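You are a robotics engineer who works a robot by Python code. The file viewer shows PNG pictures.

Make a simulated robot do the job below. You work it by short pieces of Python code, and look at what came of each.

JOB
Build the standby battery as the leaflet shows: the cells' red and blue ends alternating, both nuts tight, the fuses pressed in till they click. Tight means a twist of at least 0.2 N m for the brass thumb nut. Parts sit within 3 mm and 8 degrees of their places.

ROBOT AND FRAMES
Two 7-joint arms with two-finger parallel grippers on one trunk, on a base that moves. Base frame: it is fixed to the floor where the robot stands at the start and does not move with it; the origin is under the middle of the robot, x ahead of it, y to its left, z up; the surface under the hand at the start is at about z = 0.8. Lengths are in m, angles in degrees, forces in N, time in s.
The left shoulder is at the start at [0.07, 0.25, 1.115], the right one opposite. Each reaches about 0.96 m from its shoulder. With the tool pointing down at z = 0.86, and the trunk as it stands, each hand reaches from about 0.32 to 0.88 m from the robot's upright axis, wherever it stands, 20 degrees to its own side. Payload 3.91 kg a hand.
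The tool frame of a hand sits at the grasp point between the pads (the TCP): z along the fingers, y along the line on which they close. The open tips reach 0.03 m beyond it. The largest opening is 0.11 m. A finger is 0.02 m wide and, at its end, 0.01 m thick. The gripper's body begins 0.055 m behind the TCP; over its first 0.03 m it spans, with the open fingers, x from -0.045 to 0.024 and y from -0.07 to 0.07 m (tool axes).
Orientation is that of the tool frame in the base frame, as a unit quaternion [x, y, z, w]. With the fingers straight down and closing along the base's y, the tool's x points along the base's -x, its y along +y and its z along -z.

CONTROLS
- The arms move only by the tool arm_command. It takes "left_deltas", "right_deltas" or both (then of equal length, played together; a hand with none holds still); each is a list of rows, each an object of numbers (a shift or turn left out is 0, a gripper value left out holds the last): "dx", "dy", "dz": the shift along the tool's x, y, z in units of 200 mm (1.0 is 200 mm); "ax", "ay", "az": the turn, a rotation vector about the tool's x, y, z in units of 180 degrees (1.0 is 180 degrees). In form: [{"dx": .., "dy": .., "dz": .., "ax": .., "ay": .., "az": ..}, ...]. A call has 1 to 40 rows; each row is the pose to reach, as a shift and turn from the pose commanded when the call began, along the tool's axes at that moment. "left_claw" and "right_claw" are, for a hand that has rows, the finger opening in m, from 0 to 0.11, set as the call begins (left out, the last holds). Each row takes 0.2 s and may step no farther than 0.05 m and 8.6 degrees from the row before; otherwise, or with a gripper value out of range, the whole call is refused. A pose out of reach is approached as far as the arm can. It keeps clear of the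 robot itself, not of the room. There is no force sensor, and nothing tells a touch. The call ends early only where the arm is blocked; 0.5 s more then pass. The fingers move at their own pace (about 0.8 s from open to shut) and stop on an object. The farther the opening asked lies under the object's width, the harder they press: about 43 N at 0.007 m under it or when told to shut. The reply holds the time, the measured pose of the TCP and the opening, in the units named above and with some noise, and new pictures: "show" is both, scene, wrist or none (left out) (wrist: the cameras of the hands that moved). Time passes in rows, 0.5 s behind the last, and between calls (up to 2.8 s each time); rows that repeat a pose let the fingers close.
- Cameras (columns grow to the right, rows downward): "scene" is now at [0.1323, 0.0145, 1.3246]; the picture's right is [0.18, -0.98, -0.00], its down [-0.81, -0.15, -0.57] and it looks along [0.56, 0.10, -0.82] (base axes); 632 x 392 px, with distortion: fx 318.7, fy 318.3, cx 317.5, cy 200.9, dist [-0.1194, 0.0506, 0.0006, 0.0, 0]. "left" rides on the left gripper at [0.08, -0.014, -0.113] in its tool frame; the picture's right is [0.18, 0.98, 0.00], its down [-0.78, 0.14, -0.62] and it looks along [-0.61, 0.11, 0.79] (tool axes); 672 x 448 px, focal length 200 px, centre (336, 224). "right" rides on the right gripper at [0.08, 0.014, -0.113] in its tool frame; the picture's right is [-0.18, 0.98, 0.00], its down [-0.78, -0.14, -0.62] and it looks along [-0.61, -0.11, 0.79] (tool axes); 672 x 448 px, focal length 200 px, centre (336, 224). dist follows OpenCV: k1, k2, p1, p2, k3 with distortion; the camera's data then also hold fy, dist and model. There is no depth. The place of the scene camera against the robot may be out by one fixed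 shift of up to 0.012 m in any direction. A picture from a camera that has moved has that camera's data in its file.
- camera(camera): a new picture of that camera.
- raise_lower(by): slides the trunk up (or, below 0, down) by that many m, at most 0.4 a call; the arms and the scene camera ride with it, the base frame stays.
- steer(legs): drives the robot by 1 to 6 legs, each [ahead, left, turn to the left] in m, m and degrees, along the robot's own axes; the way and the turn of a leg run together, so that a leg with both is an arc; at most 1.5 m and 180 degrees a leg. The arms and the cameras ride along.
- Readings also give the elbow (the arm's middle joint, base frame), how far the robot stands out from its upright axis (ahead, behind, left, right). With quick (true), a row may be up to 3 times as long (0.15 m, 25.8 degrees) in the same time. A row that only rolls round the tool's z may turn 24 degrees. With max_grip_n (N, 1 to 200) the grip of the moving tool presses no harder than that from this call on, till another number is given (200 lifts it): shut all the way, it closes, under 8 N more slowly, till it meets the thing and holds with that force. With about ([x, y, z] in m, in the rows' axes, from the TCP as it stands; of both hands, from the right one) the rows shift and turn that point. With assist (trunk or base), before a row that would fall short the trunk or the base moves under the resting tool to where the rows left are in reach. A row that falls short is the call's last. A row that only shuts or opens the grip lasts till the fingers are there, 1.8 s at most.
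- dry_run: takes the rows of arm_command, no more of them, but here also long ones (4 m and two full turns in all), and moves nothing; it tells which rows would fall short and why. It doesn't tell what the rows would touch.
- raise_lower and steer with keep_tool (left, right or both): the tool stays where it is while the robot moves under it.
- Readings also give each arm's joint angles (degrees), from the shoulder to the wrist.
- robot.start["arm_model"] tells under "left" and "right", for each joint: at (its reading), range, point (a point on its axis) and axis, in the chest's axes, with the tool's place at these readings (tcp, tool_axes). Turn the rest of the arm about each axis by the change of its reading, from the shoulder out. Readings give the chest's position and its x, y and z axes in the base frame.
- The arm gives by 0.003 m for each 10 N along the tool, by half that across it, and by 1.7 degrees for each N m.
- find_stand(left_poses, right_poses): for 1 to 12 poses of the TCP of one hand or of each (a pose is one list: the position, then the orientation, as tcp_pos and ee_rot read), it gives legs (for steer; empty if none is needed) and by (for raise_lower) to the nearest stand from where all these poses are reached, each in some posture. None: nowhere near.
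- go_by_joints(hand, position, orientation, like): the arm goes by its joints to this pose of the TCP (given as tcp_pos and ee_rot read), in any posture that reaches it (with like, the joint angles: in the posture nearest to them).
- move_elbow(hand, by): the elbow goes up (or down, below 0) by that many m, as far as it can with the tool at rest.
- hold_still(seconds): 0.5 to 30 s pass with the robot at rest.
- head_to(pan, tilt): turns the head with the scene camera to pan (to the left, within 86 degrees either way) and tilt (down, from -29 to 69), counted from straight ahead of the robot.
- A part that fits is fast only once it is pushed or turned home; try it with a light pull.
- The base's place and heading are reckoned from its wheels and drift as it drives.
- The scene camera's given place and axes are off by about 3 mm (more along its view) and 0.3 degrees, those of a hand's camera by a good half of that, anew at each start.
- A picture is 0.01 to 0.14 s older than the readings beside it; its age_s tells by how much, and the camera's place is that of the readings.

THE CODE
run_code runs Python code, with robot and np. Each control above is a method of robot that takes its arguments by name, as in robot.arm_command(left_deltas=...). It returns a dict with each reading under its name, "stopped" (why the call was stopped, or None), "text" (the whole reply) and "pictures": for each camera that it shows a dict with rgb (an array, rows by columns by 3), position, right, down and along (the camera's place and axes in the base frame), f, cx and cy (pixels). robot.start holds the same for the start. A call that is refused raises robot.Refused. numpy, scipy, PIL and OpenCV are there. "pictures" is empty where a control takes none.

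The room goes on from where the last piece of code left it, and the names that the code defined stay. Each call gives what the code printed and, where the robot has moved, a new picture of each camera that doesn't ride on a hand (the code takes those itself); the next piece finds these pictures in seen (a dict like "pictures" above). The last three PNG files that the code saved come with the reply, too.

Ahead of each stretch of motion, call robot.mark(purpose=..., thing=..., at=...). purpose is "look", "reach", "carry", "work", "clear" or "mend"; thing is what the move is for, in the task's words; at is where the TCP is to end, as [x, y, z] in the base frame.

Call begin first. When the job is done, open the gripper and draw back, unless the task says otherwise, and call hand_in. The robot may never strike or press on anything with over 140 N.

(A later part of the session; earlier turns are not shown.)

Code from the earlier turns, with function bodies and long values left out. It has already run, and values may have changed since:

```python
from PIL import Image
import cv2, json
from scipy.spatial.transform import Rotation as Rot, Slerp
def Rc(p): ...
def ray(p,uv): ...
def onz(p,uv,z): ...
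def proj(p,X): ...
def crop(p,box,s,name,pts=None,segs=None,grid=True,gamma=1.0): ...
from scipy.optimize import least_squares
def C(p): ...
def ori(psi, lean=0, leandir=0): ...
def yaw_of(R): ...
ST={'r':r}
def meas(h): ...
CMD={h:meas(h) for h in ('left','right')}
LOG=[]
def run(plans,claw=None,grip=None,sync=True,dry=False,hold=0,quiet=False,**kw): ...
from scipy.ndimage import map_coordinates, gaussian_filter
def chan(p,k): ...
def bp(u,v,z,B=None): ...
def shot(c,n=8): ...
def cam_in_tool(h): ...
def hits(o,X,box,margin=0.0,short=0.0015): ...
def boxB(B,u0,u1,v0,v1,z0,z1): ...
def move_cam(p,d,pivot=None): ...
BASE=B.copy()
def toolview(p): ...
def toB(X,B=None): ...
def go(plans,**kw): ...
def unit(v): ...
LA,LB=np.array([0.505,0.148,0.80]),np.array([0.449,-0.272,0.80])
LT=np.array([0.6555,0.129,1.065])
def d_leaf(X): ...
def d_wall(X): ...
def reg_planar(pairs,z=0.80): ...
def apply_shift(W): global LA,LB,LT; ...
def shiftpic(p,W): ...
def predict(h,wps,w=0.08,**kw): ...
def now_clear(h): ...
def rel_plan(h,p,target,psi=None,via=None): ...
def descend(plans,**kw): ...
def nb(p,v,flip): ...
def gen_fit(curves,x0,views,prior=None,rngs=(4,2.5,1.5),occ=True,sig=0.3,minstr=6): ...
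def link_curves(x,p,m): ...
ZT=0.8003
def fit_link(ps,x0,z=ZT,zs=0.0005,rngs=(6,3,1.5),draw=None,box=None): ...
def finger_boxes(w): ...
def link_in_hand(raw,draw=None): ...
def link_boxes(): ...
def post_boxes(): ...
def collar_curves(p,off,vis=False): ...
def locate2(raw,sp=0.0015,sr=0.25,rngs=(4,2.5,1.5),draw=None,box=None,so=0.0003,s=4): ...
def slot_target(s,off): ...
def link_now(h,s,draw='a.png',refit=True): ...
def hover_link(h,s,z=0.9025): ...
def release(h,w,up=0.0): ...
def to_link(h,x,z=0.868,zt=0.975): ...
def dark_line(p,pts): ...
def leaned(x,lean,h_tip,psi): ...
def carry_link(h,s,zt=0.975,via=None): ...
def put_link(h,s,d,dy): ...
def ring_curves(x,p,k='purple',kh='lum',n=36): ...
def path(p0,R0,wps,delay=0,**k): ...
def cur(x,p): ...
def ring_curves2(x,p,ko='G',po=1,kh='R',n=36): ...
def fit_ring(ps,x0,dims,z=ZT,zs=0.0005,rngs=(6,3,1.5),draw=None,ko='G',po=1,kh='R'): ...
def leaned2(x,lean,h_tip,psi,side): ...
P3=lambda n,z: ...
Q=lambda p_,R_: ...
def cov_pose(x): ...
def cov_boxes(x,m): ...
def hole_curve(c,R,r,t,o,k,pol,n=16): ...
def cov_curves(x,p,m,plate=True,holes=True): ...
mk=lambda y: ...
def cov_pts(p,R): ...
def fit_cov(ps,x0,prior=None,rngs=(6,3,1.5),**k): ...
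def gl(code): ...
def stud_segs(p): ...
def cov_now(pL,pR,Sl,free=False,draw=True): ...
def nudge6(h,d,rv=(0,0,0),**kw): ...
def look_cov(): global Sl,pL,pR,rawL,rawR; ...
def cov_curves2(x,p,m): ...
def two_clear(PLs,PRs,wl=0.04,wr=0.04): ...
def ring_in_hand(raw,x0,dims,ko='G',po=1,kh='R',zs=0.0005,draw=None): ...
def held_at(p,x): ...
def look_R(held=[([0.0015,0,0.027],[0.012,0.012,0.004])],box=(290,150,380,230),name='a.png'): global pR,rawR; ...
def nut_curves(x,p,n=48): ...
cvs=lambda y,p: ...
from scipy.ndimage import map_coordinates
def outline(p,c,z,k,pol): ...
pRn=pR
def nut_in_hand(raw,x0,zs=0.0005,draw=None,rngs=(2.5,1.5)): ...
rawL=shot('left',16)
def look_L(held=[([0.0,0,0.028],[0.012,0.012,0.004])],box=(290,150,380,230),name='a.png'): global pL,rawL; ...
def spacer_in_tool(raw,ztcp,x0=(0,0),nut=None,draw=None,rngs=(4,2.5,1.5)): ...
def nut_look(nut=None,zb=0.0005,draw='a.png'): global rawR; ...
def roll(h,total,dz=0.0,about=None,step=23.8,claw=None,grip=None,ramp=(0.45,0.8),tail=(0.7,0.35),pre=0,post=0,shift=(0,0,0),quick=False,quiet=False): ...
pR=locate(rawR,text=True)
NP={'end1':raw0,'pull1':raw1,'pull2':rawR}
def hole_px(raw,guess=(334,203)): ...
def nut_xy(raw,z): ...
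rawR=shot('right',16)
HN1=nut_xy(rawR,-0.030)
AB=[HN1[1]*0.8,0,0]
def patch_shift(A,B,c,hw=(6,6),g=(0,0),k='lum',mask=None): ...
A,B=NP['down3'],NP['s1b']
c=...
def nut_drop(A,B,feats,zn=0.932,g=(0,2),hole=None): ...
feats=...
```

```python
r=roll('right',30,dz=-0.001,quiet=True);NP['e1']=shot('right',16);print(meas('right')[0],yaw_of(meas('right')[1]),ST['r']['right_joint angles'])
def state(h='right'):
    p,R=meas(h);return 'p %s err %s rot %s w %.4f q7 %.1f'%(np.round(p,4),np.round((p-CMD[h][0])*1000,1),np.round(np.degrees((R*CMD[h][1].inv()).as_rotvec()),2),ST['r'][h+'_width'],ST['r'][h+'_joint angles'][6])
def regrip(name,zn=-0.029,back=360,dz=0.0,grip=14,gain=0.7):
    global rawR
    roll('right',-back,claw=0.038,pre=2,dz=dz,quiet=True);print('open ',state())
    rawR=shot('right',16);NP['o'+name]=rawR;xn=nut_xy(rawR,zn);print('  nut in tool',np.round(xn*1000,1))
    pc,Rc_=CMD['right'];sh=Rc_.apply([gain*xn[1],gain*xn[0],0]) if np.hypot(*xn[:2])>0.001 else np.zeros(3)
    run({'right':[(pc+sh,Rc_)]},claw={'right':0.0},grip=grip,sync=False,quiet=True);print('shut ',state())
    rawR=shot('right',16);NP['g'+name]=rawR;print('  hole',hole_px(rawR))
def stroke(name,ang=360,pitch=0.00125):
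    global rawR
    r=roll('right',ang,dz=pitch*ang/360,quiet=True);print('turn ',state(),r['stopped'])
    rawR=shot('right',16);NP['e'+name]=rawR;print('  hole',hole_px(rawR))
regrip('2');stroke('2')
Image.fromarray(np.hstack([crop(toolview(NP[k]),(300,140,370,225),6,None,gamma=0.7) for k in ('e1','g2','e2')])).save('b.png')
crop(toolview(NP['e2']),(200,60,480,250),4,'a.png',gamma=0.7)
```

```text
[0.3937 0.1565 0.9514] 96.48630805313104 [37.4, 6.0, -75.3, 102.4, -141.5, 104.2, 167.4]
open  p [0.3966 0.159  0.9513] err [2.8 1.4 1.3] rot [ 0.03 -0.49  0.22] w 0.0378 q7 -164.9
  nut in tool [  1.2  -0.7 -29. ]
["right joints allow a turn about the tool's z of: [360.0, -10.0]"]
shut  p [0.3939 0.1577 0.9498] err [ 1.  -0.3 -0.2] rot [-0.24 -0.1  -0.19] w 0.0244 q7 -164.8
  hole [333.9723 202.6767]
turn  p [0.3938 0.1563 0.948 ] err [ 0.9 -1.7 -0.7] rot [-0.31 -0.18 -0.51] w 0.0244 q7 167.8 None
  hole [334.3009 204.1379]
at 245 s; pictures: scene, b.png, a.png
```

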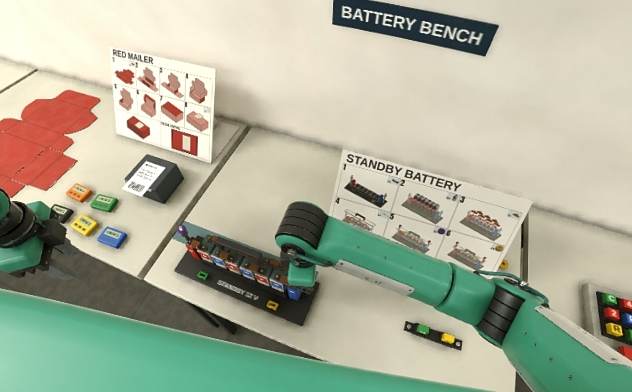

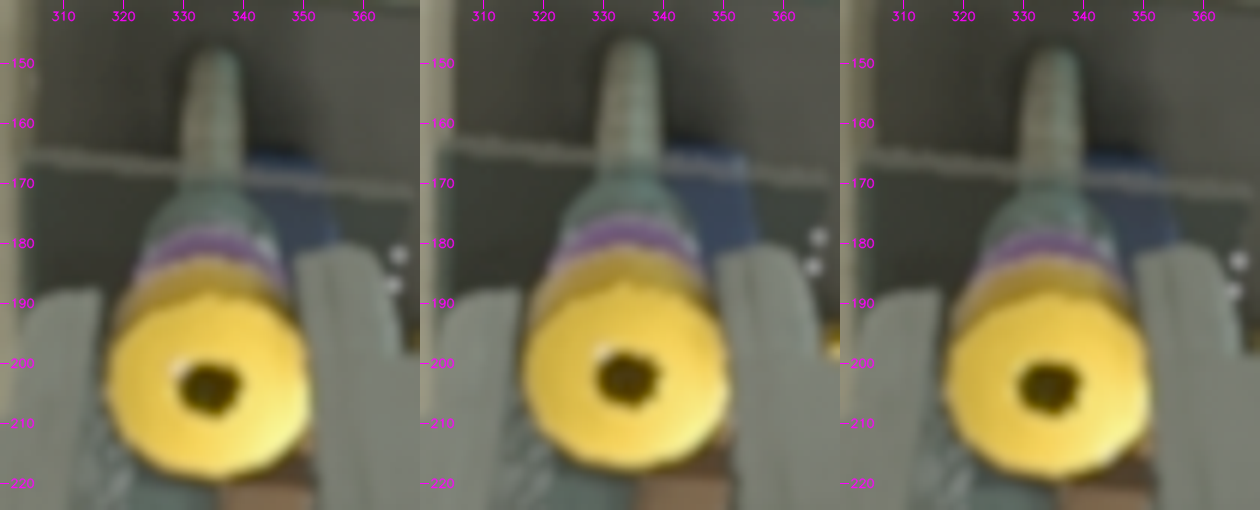

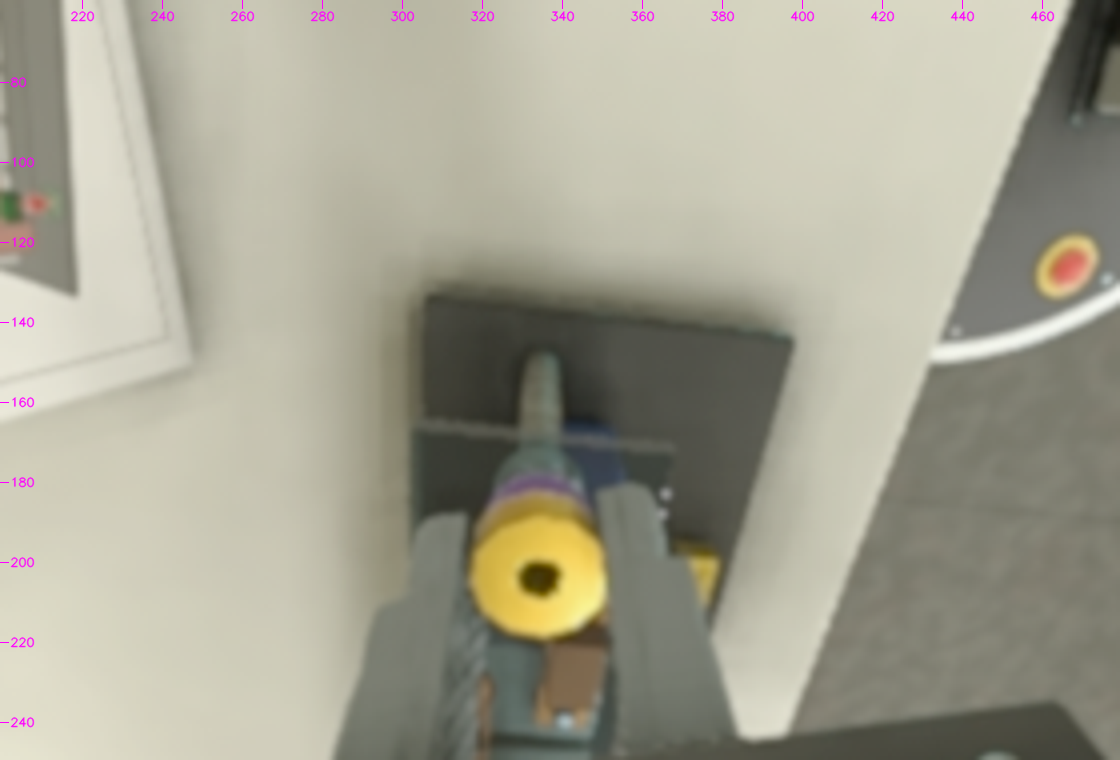

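```python
featsR=[((334,177),0.908,(9,3),'purple'),((312,166),0.909,(7,4),'lum'),((357,170),0.909,(5,4),'lum'),((335,149),0.8116,(7,5),'lum'),((307,134),0.8116,(8,8),'lum'),((396,144),0.8116,(7,7),'lum'),((244,149),0.803,(9,9),'lum'),((208,111),0.84,(8,8),'red'),((466,126),0.3,(9,9),'red'),((343,232),0.896,(7,7),'lum')]
nut_drop(NP['e1'],NP['e2'],featsR,g=(0,0))
nut_drop(NP['e1'],NP['g2'],featsR,g=(0,-1.5))
```

```text
cam [-0.12  0.32 -1.91] [ 0.1   0.07 -0.11] [-0.03 -0.04 -0.53 -0.04  0.61  0.06 -0.09  0.04  0.22  0.07 -0.   -0.02  0.   -0.03  0.02 -0.01 -0.02 -0.03  0.01  0.01]
nut dz mm -1.17 [-0.0696 -0.0007]
cam [ 0.02  1.38 -0.89] [ 0.22  0.08 -0.02] [ 0.13  0.01 -0.96 -0.05 -2.31  0.03  0.12 -0.03 -0.77 -0.46  0.04  0.18 -0.03  0.03  0.09 -0.01 -0.04 -0.02  0.24  0.03]
nut dz mm 0.05 [0.1106 0.0012]
at 245 s; pictures: none, as the robot has not moved
```

```python
featsR=[f for f in featsR if f[0] not in ((312,166),(357,170))]
regrip('3',gain=0.5);stroke('3');nut_drop(NP['e2'],NP['e3'],featsR,g=(0,0))
Image.fromarray(np.hstack([crop(toolview(NP[k]),(300,140,370,225),6,None,gamma=0.7) for k in ('e2','g3','e3')])).save('b.png')
```

```text
open  p [0.3939 0.1583 0.9477] err [ 1.   0.3 -1. ] rot [ 0.1  -0.24 -0.03] w 0.0376 q7 -164.4
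  nut in tool [ -0.5  -0.  -29. ]
["right joints allow a turn about the tool's z of: [360.0, -10.0]"]
shut  p [0.3945 0.1566 0.9492] err [ 1.6 -1.4  0.5] rot [-0.22 -0.42 -0.11] w 0.0243 q7 -164.4
  hole [334.1175 203.7702]
turn  p [0.3934 0.157  0.9471] err [ 0.5 -1.  -0.4] rot [-0.39 -0.27 -0.35] w 0.0243 q7 168.2 None
  hole [334.3245 204.4781]
cam [ 0.58 -0.25 -1.  ] [-0.06 -0.24  0.78] [-0.2   0.07  0.11 -0.27 -0.26 -0.08  0.1   0.23 -0.1  -0.    0.03  0.05 -0.02  0.03  0.53 -0.24]
nut dz mm -1.04 [-0.017  -0.0003]
at 255 s; pictures: scene, b.png
```

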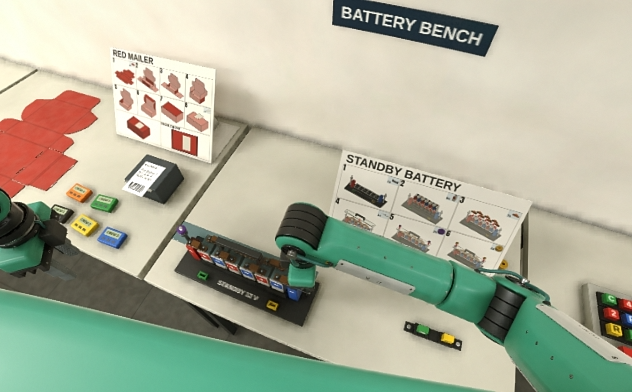

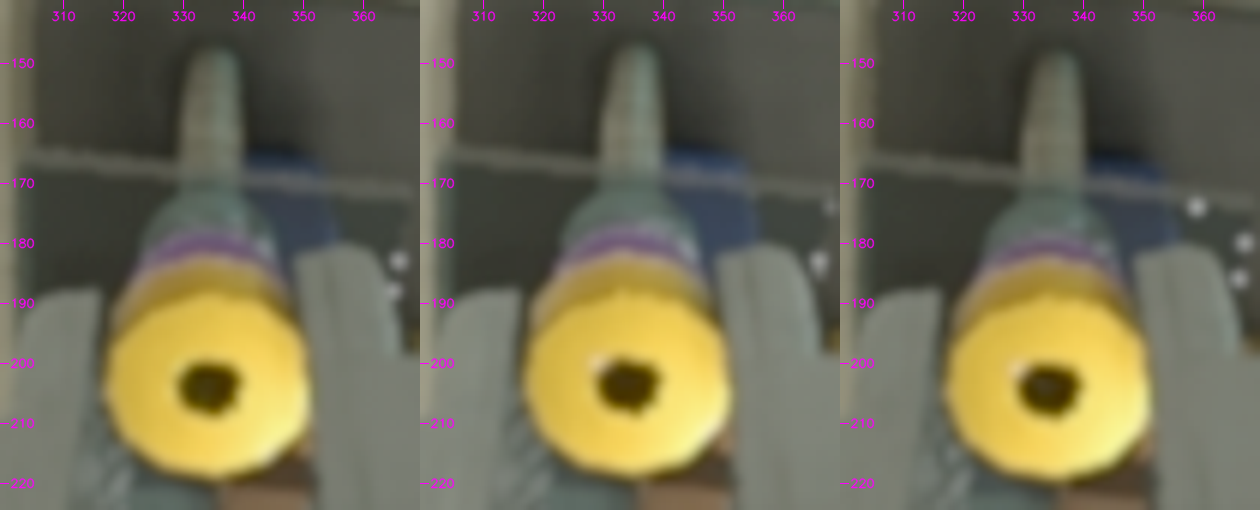

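```python
def scene_pt(p,c):
    v=ray(p,np.array(c,float));o=p['position'];e1=unit(LB-LA);n=unit(np.cross(e1,LT-LA));t=((LA-o)@n)/(v@n)
    if t>0 and d_leaf((o+v*t)[None])[0]<0.004: return o+v*t
    if v[2]>-0.05: return None
    X=o+v*((ZT-o[2])/v[2]);b=toB(X)
    for bx in (boxB(BASE,-.035,.045,-.19,.19,.81,.945),):
        if hits(o,X[None],bx,margin=0.004)[0]: return None
    if -0.08<b[0]<0.04 and abs(b[1])<0.19: return o+v*((0.8116-o[2])/v[2])
    if b[0]>-0.135: return X
    return o+v*((0.2-o[2])/v[2])
def rel_pose(A,B,draw=None,g=(0,0)):
    pA=C(A);a=chan(A,'lum').astype(np.float32);m=np.zeros(a.shape,np.uint8);m[10:222,10:-10]=1;m[170:,290:380]=0
    cs=cv2.goodFeaturesToTrack(gaussian_filter(a,1),60,0.01,12,mask=m,blockSize=7)[:,0];obs=[]
    for c in cs:
        X=scene_pt(pA,c)
        if X is None: continue
        s,q=patch_shift(A,B,c,(7,7),g)
        if q<0.25: obs.append((X,c+s,c))
    f=lambda d:np.ravel([(proj(move_cam(pA,d),X)-uv)/0.1 for X,uv,c in obs])
    s=least_squares(f,np.zeros(6),loss='cauchy',x_scale=1e-3);print('cam',np.round(s.x[:3]*1000,2),np.round(np.degrees(s.x[3:]),2),len(obs),'med',np.round(np.median(np.abs(s.fun))*0.1,2))
    if draw: crop(pA,(0,0,672,250),2,draw,pts=[o[2] for o in obs],segs=[np.array([o[2],o[2]+10*(o[1]-o[2])]) for o in obs])
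    return s.x
for k in ('e1','g2','o3','g3','e3'): print(k,end=' ');rel_pose(NP['e2'],NP[k],draw='a.png' if k=='e3' else None)
for k in ('down3','g1','s1b','e1','e2','e3'):
    raw=NP[k];hp=hole_px(raw);a_=chan(raw,'purple')[:,331:338].mean(1);g_=np.gradient(gaussian_filter(a_,0.5));i=170+g_[170:182].argmax();rim=i+0.5*(g_[i-1]-g_[i+1])/(g_[i-1]-2*g_[i]+g_[i+1])
    tv=toolview(raw);zt_=-0.0205+(hp[1]-202)*0.0007;X=onz(tv,hp,zt_);v=ray(tv,np.array([hp[0],rim]));t=(X[1]+0.011-tv['position'][1])/v[1];print(k,np.round(hp,2),round(rim,2),'nut top over spacer foot mm',round((zt_-(tv['position'][2]+t*v[2]))*1000,1))
```

```text
e1 cam [ 0.02 -0.27  1.95] [-0.12 -0.07  0.11] 53 med 0.03
g2 cam [-0.04  1.16  1.1 ] [0.11 0.   0.06] 55 med 0.02
o3 cam [-0.83  0.16 -0.6 ] [ 0.4  -0.21  0.02] 55 med 0.02
g3 cam [-0.35  0.   -0.39] [ 0.13 -0.23  0.22] 56 med 0.02
e3 cam [ 0.64 -0.23 -1.22] [-0.05 -0.23  0.78] 55 med 0.03
down3 [334.1  201.96] 175.23 nut top over spacer foot mm 24.7
g1 [334.11 201.7 ] 174.72 nut top over spacer foot mm 25.2
s1b [334.42 204.32] 177.86 nut top over spacer foot mm 23.6
e1 [334.41 204.3 ] 177.87 nut top over spacer foot mm 23.5
e2 [334.3  204.14] 178.2 nut top over spacer foot mm 22.6
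e3 [334.32 204.48] 178.98 nut top over spacer foot mm 21.7
at 255 s; pictures: a.png
```

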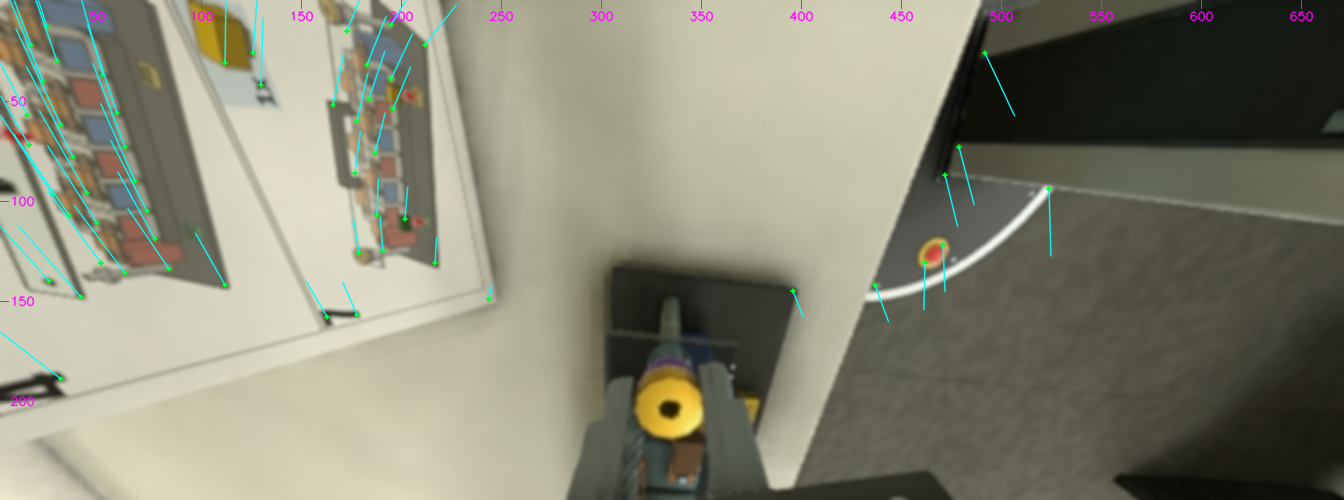

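```python
r=release('right',0.038);print(state())
NP['r3']=shot('right',40);rel_pose(NP['e3'],NP['r3']);rel_pose(NP['e2'],NP['r3'])
Image.fromarray(np.hstack([crop(toolview(NP[k]),(315,170,355,225),11,None,gamma=0.45) for k in ('open1','o3','r3')])).save('a.png')
# stud's height over the spacer, from the left hand's picture at the release of the left spacer
tv=toolview(rawL);crop(tv,(315,172,358,218),20,'b.png',gamma=0.8)
```

```text
["right joints allow a turn about the tool's z of: [20.0, -360.0]"]
p [0.3945 0.1579 0.9458] err [ 1.6 -0.1 -1.7] rot [-0.39 -0.27 -0.35] w 0.0376 q7 168.2
cam [-1.48  1.87 -0.68] [-0.02  0.14 -0.99] 52 med 0.03
cam [-0.85  1.51 -1.89] [-0.06 -0.09 -0.18] 50 med 0.02
at 256 s; pictures: scene, a.png, b.png
```

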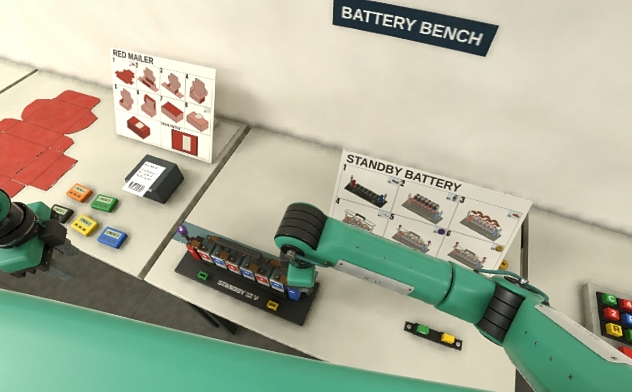

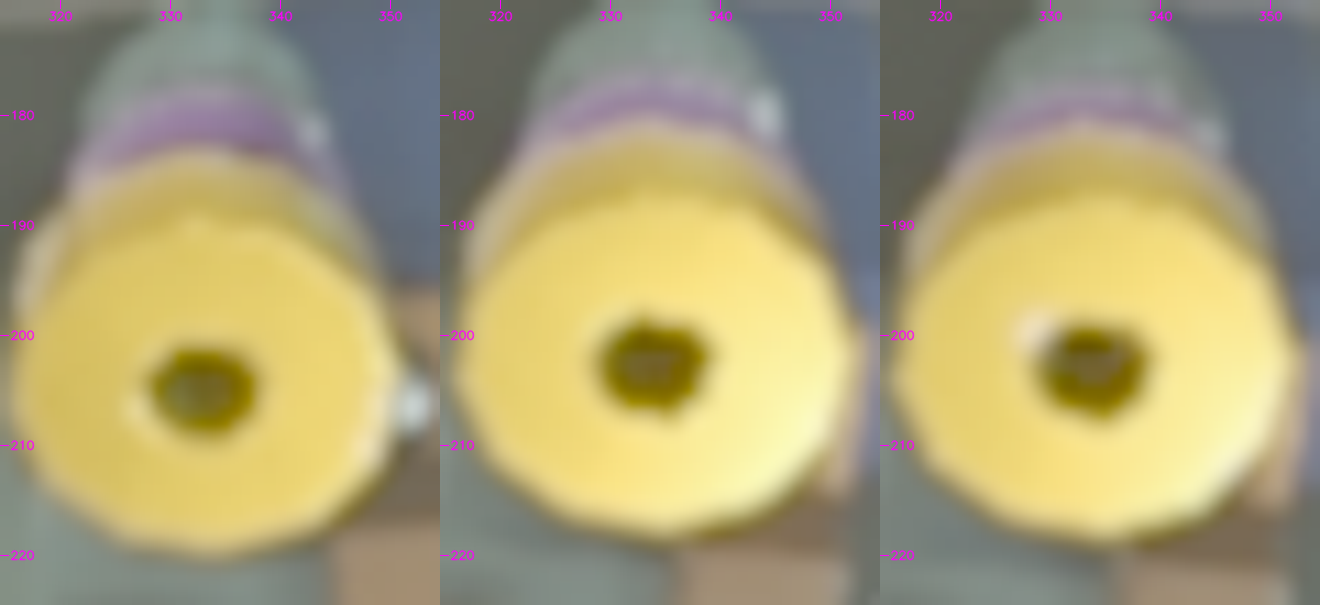

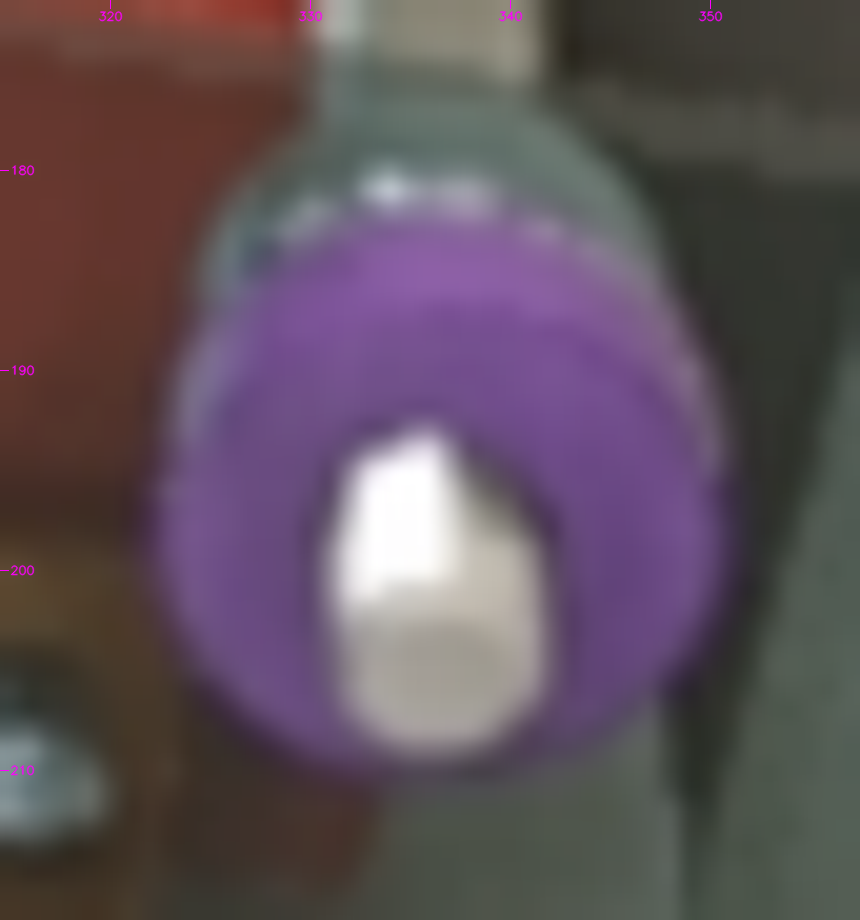

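```python
def leafview(p,ar,br,res=0.0002,gamma=1.0):
    e1=unit(LB-LA);w=LT-LA;e2=unit(w-(w@e1)*e1);A_,B_=np.meshgrid(np.arange(*ar,res),np.arange(br[1],br[0],-res))
    X=LA+A_[...,None]*e1+B_[...,None]*e2;uv=proj(p,X.reshape(-1,3));Xc=(X.reshape(-1,3)-p['position'])@Rc(p);uv[Xc[:,2]<0.01]=-10
    uv=uv.reshape(A_.shape+(2,)).astype(np.float32);return cv2.remap((255*(p['rgb']/255.)**gamma).astype(np.uint8),uv[...,0],uv[...,1],cv2.INTER_CUBIC)
Image.fromarray(leafview(C(NP['r3']),(0,0.2),(0,0.2),0.00018)).save('a.png')
Image.fromarray(leafview(pRn,(0.36,0.43),(0.02,0.09),0.0001)).save('b.png')
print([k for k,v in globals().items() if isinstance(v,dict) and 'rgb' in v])
```

```text
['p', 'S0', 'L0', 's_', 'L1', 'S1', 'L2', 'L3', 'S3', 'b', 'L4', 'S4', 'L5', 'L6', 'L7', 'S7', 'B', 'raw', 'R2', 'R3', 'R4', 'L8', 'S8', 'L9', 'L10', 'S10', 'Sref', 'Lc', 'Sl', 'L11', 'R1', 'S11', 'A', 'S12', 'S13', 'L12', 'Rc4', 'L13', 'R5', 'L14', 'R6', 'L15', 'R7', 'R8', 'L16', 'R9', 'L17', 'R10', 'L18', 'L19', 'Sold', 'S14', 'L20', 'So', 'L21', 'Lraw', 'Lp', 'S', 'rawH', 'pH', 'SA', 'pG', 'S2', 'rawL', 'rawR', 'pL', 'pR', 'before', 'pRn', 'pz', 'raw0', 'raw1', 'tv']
at 256 s; pictures: a.png, b.png
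```

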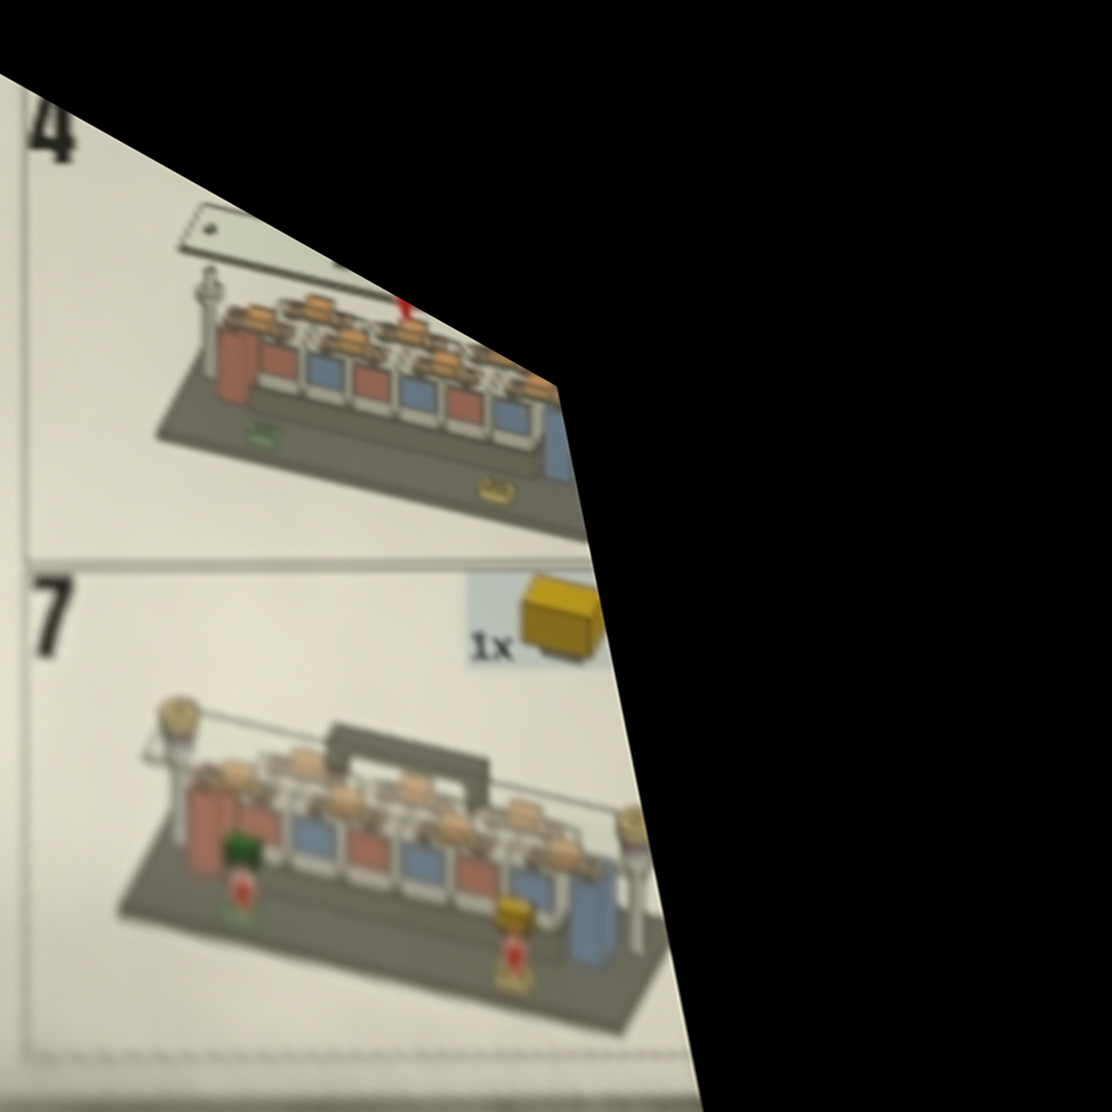

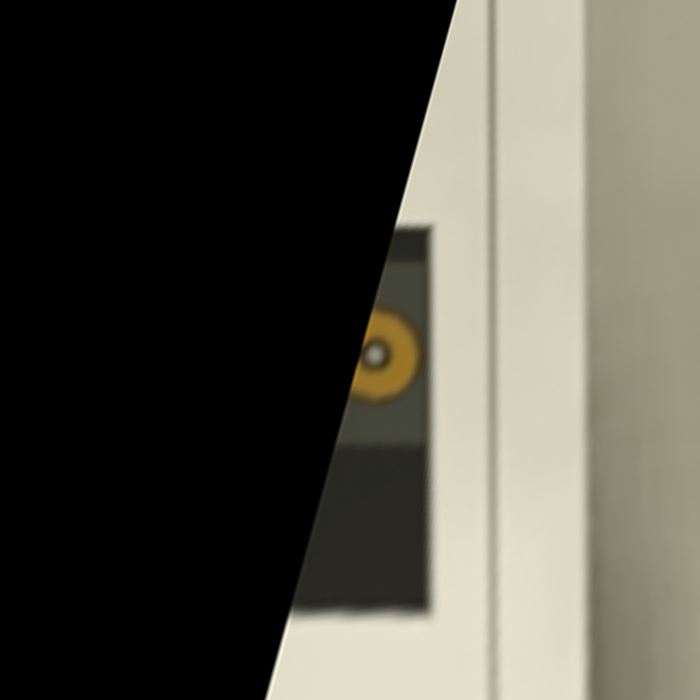

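```python
pr,Rr=meas('right');lk=bp(-0.005,-0.31,0.89)
wpR=[(pr+[0,0,0.035],ori(130)),(bp(0,-0.225,0.98),ori(235)),(bp(-0.003,-0.29,0.95),ori(325)),(lk,ori(350))]
predict('right',wpR,0.038,step=0.03,astep=22)
robot.mark(purpose='look',thing='brass thumb nut',at=[float(v) for v in lk])
try: r=go({'right':wpR},step=0.03,astep=22)
except robot.Refused as e: print('refused',e)
rawR=shot('right',24);NP['side1']=rawR;pR=C(rawR);c=proj(pR,bp(0,-.168,0.918)).round();print(c)
crop(pR,(min(c[0]-70,532),c[1]-55,min(c[0]+70,672),c[1]+55),8,'a.png',gamma=0.8)
```

```text
[0.394 0.158 0.958] [  41.    7.  -78.  102. -138.  102.  158.] 0 [ 0.36 -0.21  1.09] arm 166 hand (134, 441)
[0.394 0.154 0.976] [  46.    8.  -81.  105. -132.  101.  140.] 0 [ 0.38 -0.21  1.11] arm 157 hand (146, 421)
[0.392 0.146 0.98 ] [  50.    9.  -84.  106. -129.   98.  122.] 0 [ 0.4  -0.22  1.13] arm 151 hand (153, 402)
[0.39  0.134 0.98 ] [  53.   11.  -88.  108. -126.   95.  103.] 0 [ 0.41 -0.24  1.15] arm 148 hand (147, 396)
[0.388 0.122 0.98 ] [  57.   13.  -92.  110. -124.   92.   83.] 0 [ 0.42 -0.25  1.17] arm 146 hand (144, 393)
[0.386 0.111 0.979] [  60.   14.  -95.  111. -122.   89.   64.] 0 [ 0.43 -0.26  1.19] arm 147 hand (148, 406)
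[0.384 0.099 0.977] [  63.   16.  -99.  113. -120.   86.   44.] 0 [ 0.44 -0.27  1.2 ] arm 152 hand (145, 433)
[0.381 0.083 0.972] [  66.   17. -103.  114. -119.   82.   24.] 0 [ 0.45 -0.28  1.22] arm 159 hand (144, 447)
[0.377 0.068 0.965] [  69.   19. -107.  116. -119.   78.    4.] 0 [ 0.45 -0.29  1.24] arm 168 hand (141, 443)
[0.374 0.053 0.957] [  72.   19. -112.  117. -119.   74.  -16.] 0 [ 0.46 -0.29  1.26] arm 178 hand (140, 447)
[0.371 0.041 0.946] [  74.   19. -117.  117. -119.   70.  -36.] 0 [ 0.46 -0.29  1.27] arm 188 hand (141, 455)
[0.368 0.027 0.922] [  74.   20. -121.  116. -122.   66.  -48.] 0 [ 0.46 -0.29  1.27] arm 188 hand (134, 456)
[0.366 0.02  0.9  ] [  74.   19. -124.  114. -123.   63.  -56.] 0 [ 0.46 -0.29  1.27] arm 184 hand (128, 457)
[0.365 0.017 0.89 ] [  74.   19. -126.  114. -124.   61.  -60.] 0 [ 0.46 -0.29  1.27] arm 183 hand (125, 458)
Traceback (most recent call last):
  File "code133", line 5, in <module>
    try: r=go({'right':wpR},step=0.03,astep=22)
           ~~^^^^^^^^^^^^^^^^^^^^^^^^^^^^^^^^^^
  File "code33", line 14, in go
    if not txt.startswith('every'): raise RuntimeError(txt)
                                    ^^^^^^^^^^^^^^^^^^^^^^^
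RuntimeError: right hand would fall short: row 9, 10, 11, 12, 13, 14 (row 9: joint 6, 7 at its end (1 is at the shoulder); short by 0.007 m and 155.0 degrees; another posture of the arm reaches the last pose; with assist the robot looks for a place from which the rows are in reach)
at 256 s; pictures: scene
```

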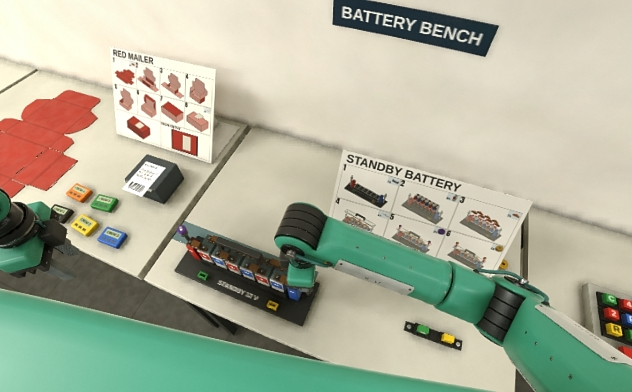

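```python
def rows(ref,poses):
    p0,R0=ref;out=[];prev=np.zeros(3)
    for p,R in poses:
        d=R0.inv().apply(p-p0)/0.2;a=(R0.inv()*R).as_rotvec()/np.pi;n=np.linalg.norm(a)
        if n>1e-6: a=min([a,a-2*a/n],key=lambda b:np.linalg.norm(b-prev))
        prev=a;out.append(dict(dx=float(d[0]),dy=float(d[1]),dz=float(d[2]),ax=float(a[0]),ay=float(a[1]),az=float(a[2])))
    return out
try: r=go({'right':wpR},step=0.03,astep=22,sync=False)
except robot.Refused as e: print('refused',e)
rawR=shot('right',24);NP['side1']=rawR;pR=C(rawR);c=proj(pR,bp(0,-.168,0.918)).round();print(c)
crop(pR,(min(c[0]-70,532),c[1]-55,min(c[0]+70,672),c[1]+55),8,'a.png',gamma=0.8)
```

```text
refused row 1 steps farther than a row can; nothing moved
[335. 192.]
at 256 s; pictures: scene, a.png
```

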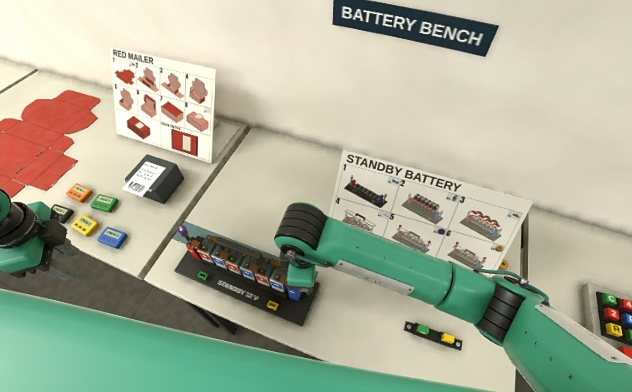

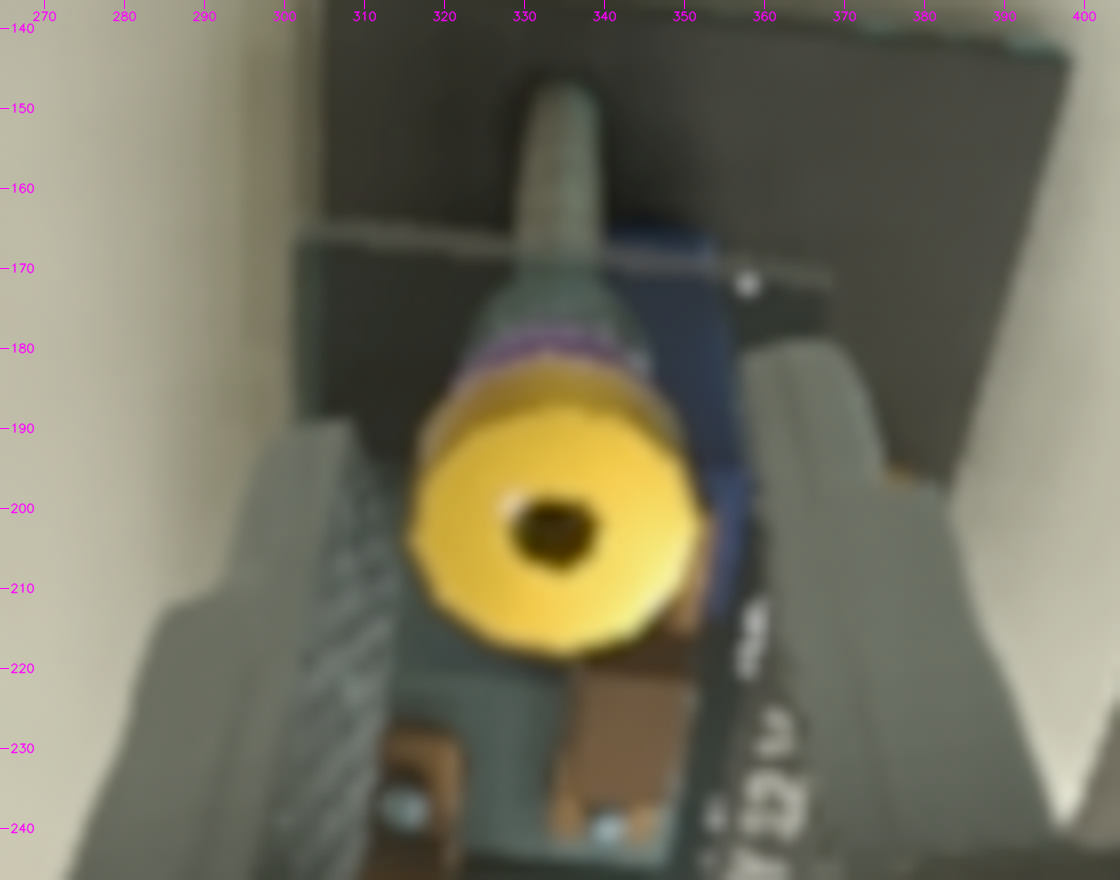

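```python
pr,Rr=CMD['right'];lk=bp(-0.01,-0.30,0.895)
wpR=[(pr+[0,0,0.035],ori(112)),(bp(0,-0.225,0.98),ori(135)),(bp(-0.006,-0.285,0.95),ori(160)),(lk,ori(175))]
predict('right',wpR,0.038,step=0.03,astep=8.3)
t_,Rm=cam_in_tool('right');q=dict(pR);q['position']=lk+ori(175).apply(t_);q['right'],q['down'],q['along']=(ori(175)*Rm).as_matrix().T;print(proj(q,bp(0,-.168,0.918)))
r=go({'right':wpR},step=0.03,astep=8.3,sync=False)
rawR=shot('right',24);NP['side1']=rawR;pR=C(rawR);c=proj(pR,bp(0,-.168,0.918)).round();print(c)
crop(pR,(c[0]-70,c[1]-55,c[0]+70,c[1]+55),8,'a.png',gamma=0.8)
```

```text
[0.394 0.158 0.956] [  40.    6.  -77.  102. -139.  103.  164.] 0 [ 0.35 -0.2   1.08] arm 169 hand (133, 442)
[0.393 0.156 0.974] [  42.    7.  -77.  104. -136.  104.  158.] 0 [ 0.36 -0.21  1.09] arm 164 hand (143, 443)
[0.391 0.144 0.982] [  44.    9.  -78.  107. -134.  104.  152.] 0 [ 0.37 -0.22  1.1 ] arm 160 hand (148, 438)
[0.388 0.124 0.981] [  45.   12.  -80.  110. -133.  102.  145.] 0 [ 0.37 -0.24  1.11] arm 158 hand (149, 427)
[0.384 0.104 0.978] [  46.   15.  -81.  112. -132.  101.  137.] 0 [ 0.38 -0.26  1.11] arm 158 hand (150, 418)
[0.38  0.084 0.971] [  46.   18.  -83.  114. -131.   99.  130.] 0 [ 0.38 -0.28  1.12] arm 160 hand (150, 411)
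[0.375 0.065 0.962] [  47.   21.  -86.  116. -131.   96.  122.] 0 [ 0.37 -0.3   1.13] arm 165 hand (150, 407)
[0.37  0.049 0.95 ] [  48.   24.  -88.  117. -132.   93.  115.] 0 [ 0.37 -0.32  1.13] arm 172 hand (142, 405)
[0.366 0.036 0.927] [  48.   26.  -91.  116. -133.   89.  107.] 0 [ 0.37 -0.33  1.14] arm 178 hand (131, 405)
[0.363 0.03  0.905] [  47.   26.  -94.  115. -134.   86.  100.] 0 [ 0.37 -0.34  1.13] arm 181 hand (121, 406)
[0.362 0.028 0.895] [  47.   27.  -95.  114. -135.   85.   98.] 0 [ 0.36 -0.34  1.13] arm 181 hand (116, 405)
[119.9348 243.3149]
right [0.3636, 0.0273, 0.8959] yaw 174.96 z [ 0.0059 -0.0023 -1.    ] w 0.0376 q [47.6, 26.7, -95.5, 114.4, -135.3, 84.9, 98.3] elb [0.3675, -0.3419, 1.1332]
t 258.6 base [0.0179, 0.0591, 1.6] chest [0.0209, 0.0637, 1.3812]
  err mm [ 1.68 -0.32  0.9 ] deg [-0.13 -0.34 -0.04] 11 rows
["right joints allow a turn about the tool's z of: [110.0, -300.0]"]
[121. 245.]
at 259 s; pictures: scene, a.png
```

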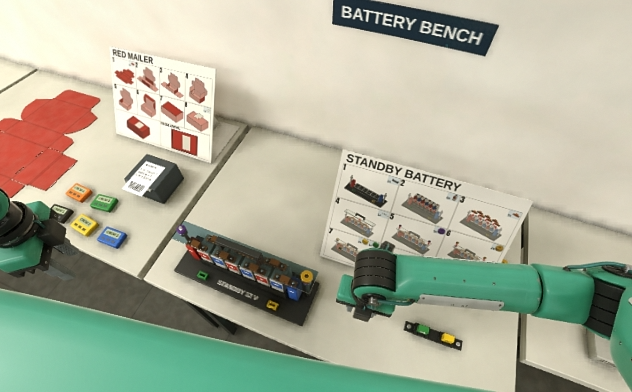

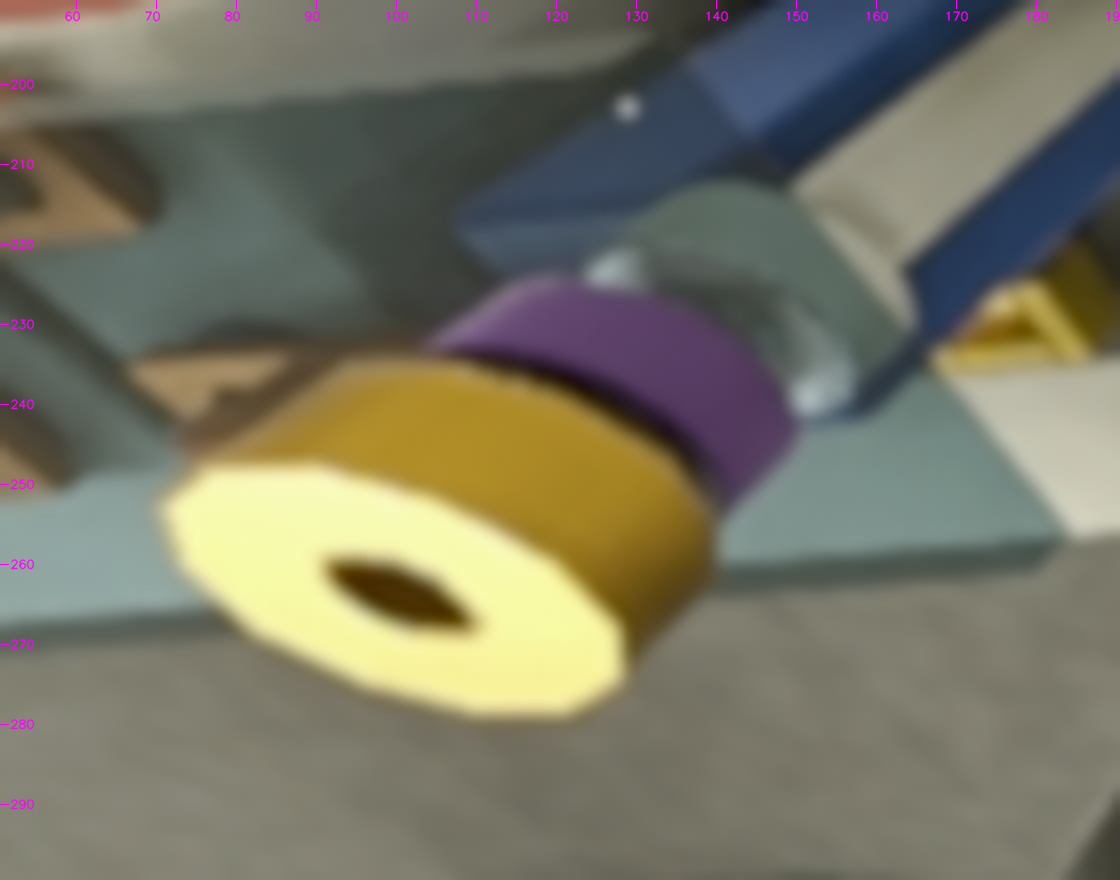

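```python
def sideview(p,X,hw=0.022,hh=0.026,res=0.00006,gamma=0.8,name=None,circles=()):
    X=np.array(X);d=X-p['position'];hd=unit(np.r_[d[:2],0]);rt=np.cross(hd,[0,0,1])
    a,b=np.meshgrid(np.arange(-hw,hw,res),np.arange(hh,-hh,-res));P=X+a[...,None]*rt+b[...,None]*np.array([0,0,1])
    uv=proj(p,P.reshape(-1,3)).reshape(a.shape+(2,)).astype(np.float32);im=cv2.remap((255*(p['rgb']/255.)**gamma).astype(np.uint8),uv[...,0],uv[...,1],cv2.INTER_CUBIC)
    for z in np.arange(np.ceil((X[2]-hh)*500)/500,X[2]+hh,0.002):
        y=int((X[2]+hh-z)/res);cv2.line(im,(0,y),(10,y),(255,0,255),1);cv2.putText(im,'%.0f'%(z*1000),(12,y+4),0,.4,(255,0,255),1,cv2.LINE_AA)
    for c,r_ in circles:
        t=np.linspace(0,6.3,60);Q=np.array(c)+np.c_[r_*np.cos(t),r_*np.sin(t),0*t];v=Q-p['position'];Q=p['position']+v*((d@hd)/(v@hd))[:,None]
        cv2.polylines(im,[np.round(np.c_[((Q-X)@rt+hw)/res,(X[2]+hh-Q[:,2])/res]*16).astype(np.int32)],False,(0,255,255),1,cv2.LINE_AA,4)
    print('elevation',round(np.degrees(np.arctan2(-d[2],np.hypot(*d[:2]))),1),'dist',np.linalg.norm(d).round(3))
    if name: Image.fromarray(im).save(name)
    return im
def near_arc(c,r_,z,p,k,pol,n=40,lim=0.35,far=False):
    a=np.arange(n)*2*np.pi/n;d=np.c_[np.cos(a),np.sin(a),0*a];t=np.c_[-np.sin(a),np.cos(a),0*a];X=np.r_[c[:2],z]+d*r_
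    f=d[:,:2]@unit(p['position'][:2]-np.array(c[:2]));return ('a',X,X+d*1e-3,X+t*1e-3,k,pol,(f<-lim) if far else (f>lim))
def stack_curves(y,p):
    c=y[:2];s=y[2:4];zt,zb,zs1,zs0=y[4:8]
    return [near_arc(c,0.0127,zt,p,'lum',-1,lim=-1.1),near_arc(c,0.004,zt,p,'lum',1,n=16,lim=-1.1),near_arc(c,0.0127,zb,p,'R',-1),near_arc(s,0.011,zs1,p,'lum',1,lim=0.5),near_arc(s,0.011,zs0,p,'purple',-1,lim=0.1)]
X0=onz(pR,np.array([100.5,264.]),0.9295);print(toB(X0))
y0=np.r_[bp(0,-.168,0)[:2],bp(0,-.168,0)[:2],0,0,0,0];
v=ray(pR,np.array([100.5,264.]));hd=unit(np.r_[v[:2],0]);t=((bp(0,-.168,0)-pR['position'])@hd)/(v@hd);X0=pR['position']+t*v;print(toB(X0))
y0=np.r_[X0[:2],X0[:2],X0[2],X0[2]-0.010,X0[2]-0.013,X0[2]-0.0205]
y,info=gen_fit(stack_curves,y0,[pR],prior=lambda y:np.r_[(y[:2]-y0[:2])/0.0005,(y[2:4]-y[:2])/0.0002],rngs=(3,2,1.5),minstr=3,occ=False);print(np.round(toB(np.r_[y[:2],0]),4),np.round(y[2:4]-y[:2],4),y[4:],np.diff(y[4:])*1000,info['n'],info['med'])
sideview(pR,np.r_[y[:2],y[6]],name='a.png')
sideview(pR,np.r_[y[:2],y[6]],name='b.png',circles=[(np.r_[y[:2],y[4]],0.0127),(np.r_[y[:2],y[5]],0.0127),(np.r_[y[2:4],y[6]],0.011),(np.r_[y[2:4],y[7]],0.011)]);
```

```text
[-0.0036 -0.1626  0.9295]
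[-0.0005 -0.1683  0.9326]
[ 0.0007 -0.1711  0.    ] [0.0005 0.0002] [0.9341 0.9238 0.9204 0.9128] [-10.3227  -3.4062  -7.5506] 98 0.28
elevation 29.6 dist 0.179
elevation 29.6 dist 0.179
at 259 s; pictures: a.png, b.png
```

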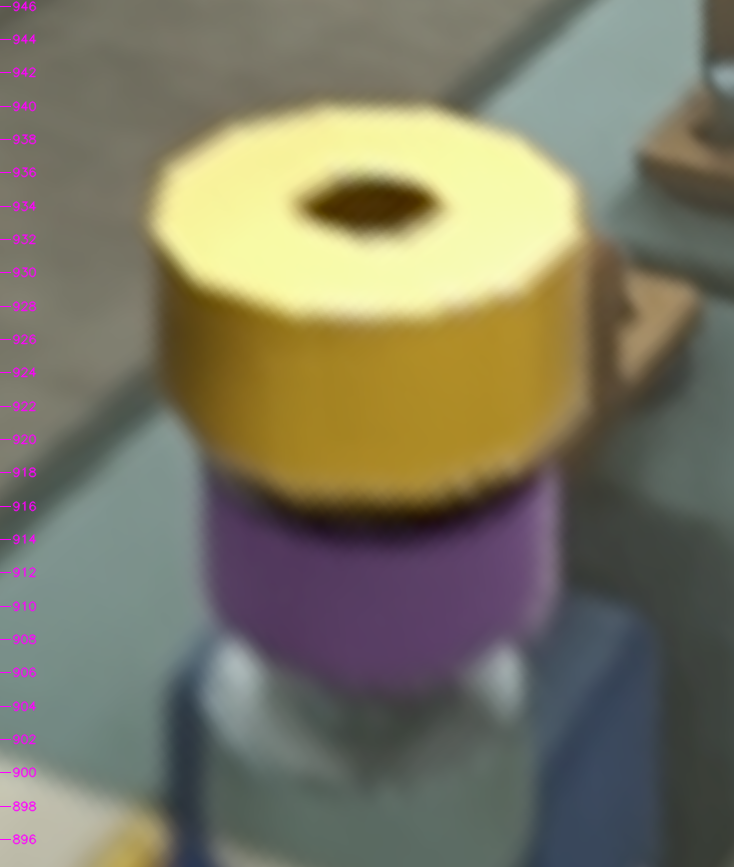

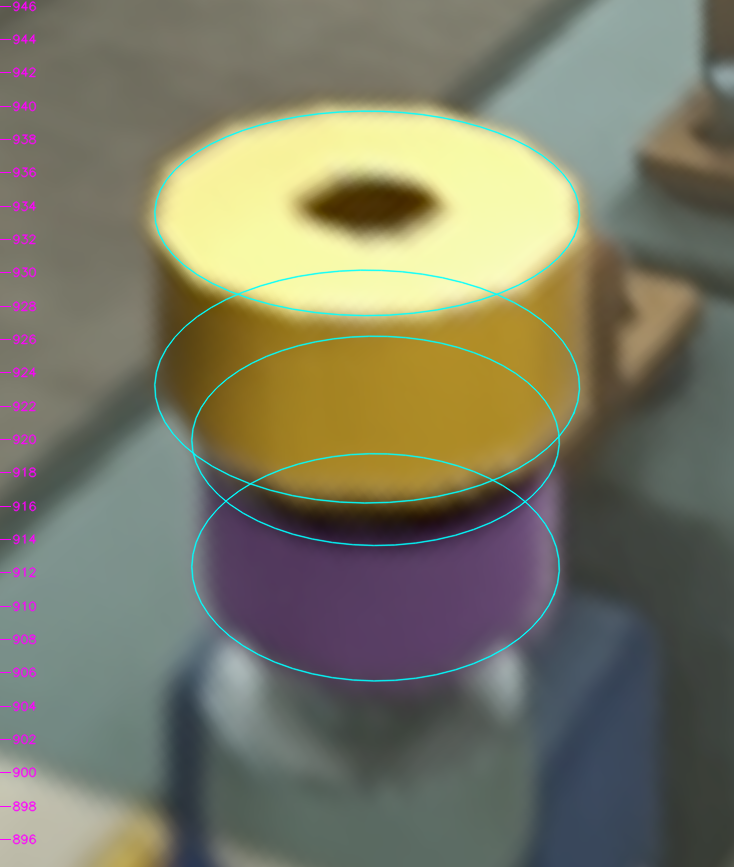

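```python
home=[v for v in LOG if 'right' in v[1] and abs(v[0]-256)<1.0][-1][1]['right'];print(home[0],yaw_of(home[1]))
hy=yaw_of(home[1]);lk0=CMD['right'][0]
wpR=[(bp(-0.006,-0.285,0.95),ori(hy+100)),(bp(0,-0.22,0.98),ori(hy+135)),(home[0]+[0,0,0.033],ori(hy+168)),(home[0],Rot.from_euler('z',180,degrees=True)*home[1])]
robot.mark(purpose='reach',thing='brass thumb nut',at=[float(v) for v in home[0]])
wp1=wpR[:-1]+[(home[0]+[0,0,0.018],wpR[-1][1])]
r=go({'right':wp1},step=0.03,astep=8.4,sync=False)
rawR=shot('right',16);xn=nut_xy(rawR,-0.0465);print(np.round(xn*1000,1));crop(toolview(rawR),(290,150,380,230),10,'a.png',gamma=0.8)
```

```text
[0.3929 0.158  0.9475] 97.00000000000003
right [0.3933, 0.1576, 0.9645] yaw -83.03 z [ 0.0088 -0.0051 -0.9999] w 0.0376 q [68.5, 5.7, -104.9, 103.8, -115.8, 80.0, 7.8] elb [0.4659, -0.1992, 1.2299]
t 261.8 base [0.0179, 0.059, 1.6] chest [0.02, 0.0642, 1.3824]
  err mm [ 0.43 -0.4  -0.98] deg [-0.29 -0.5  -0.03] 14 rows
["right joints allow a turn about the tool's z of: [200.0, -190.0]"]
[ -0.4  -4.6 -46.5]
at 262 s; pictures: scene, a.png
```

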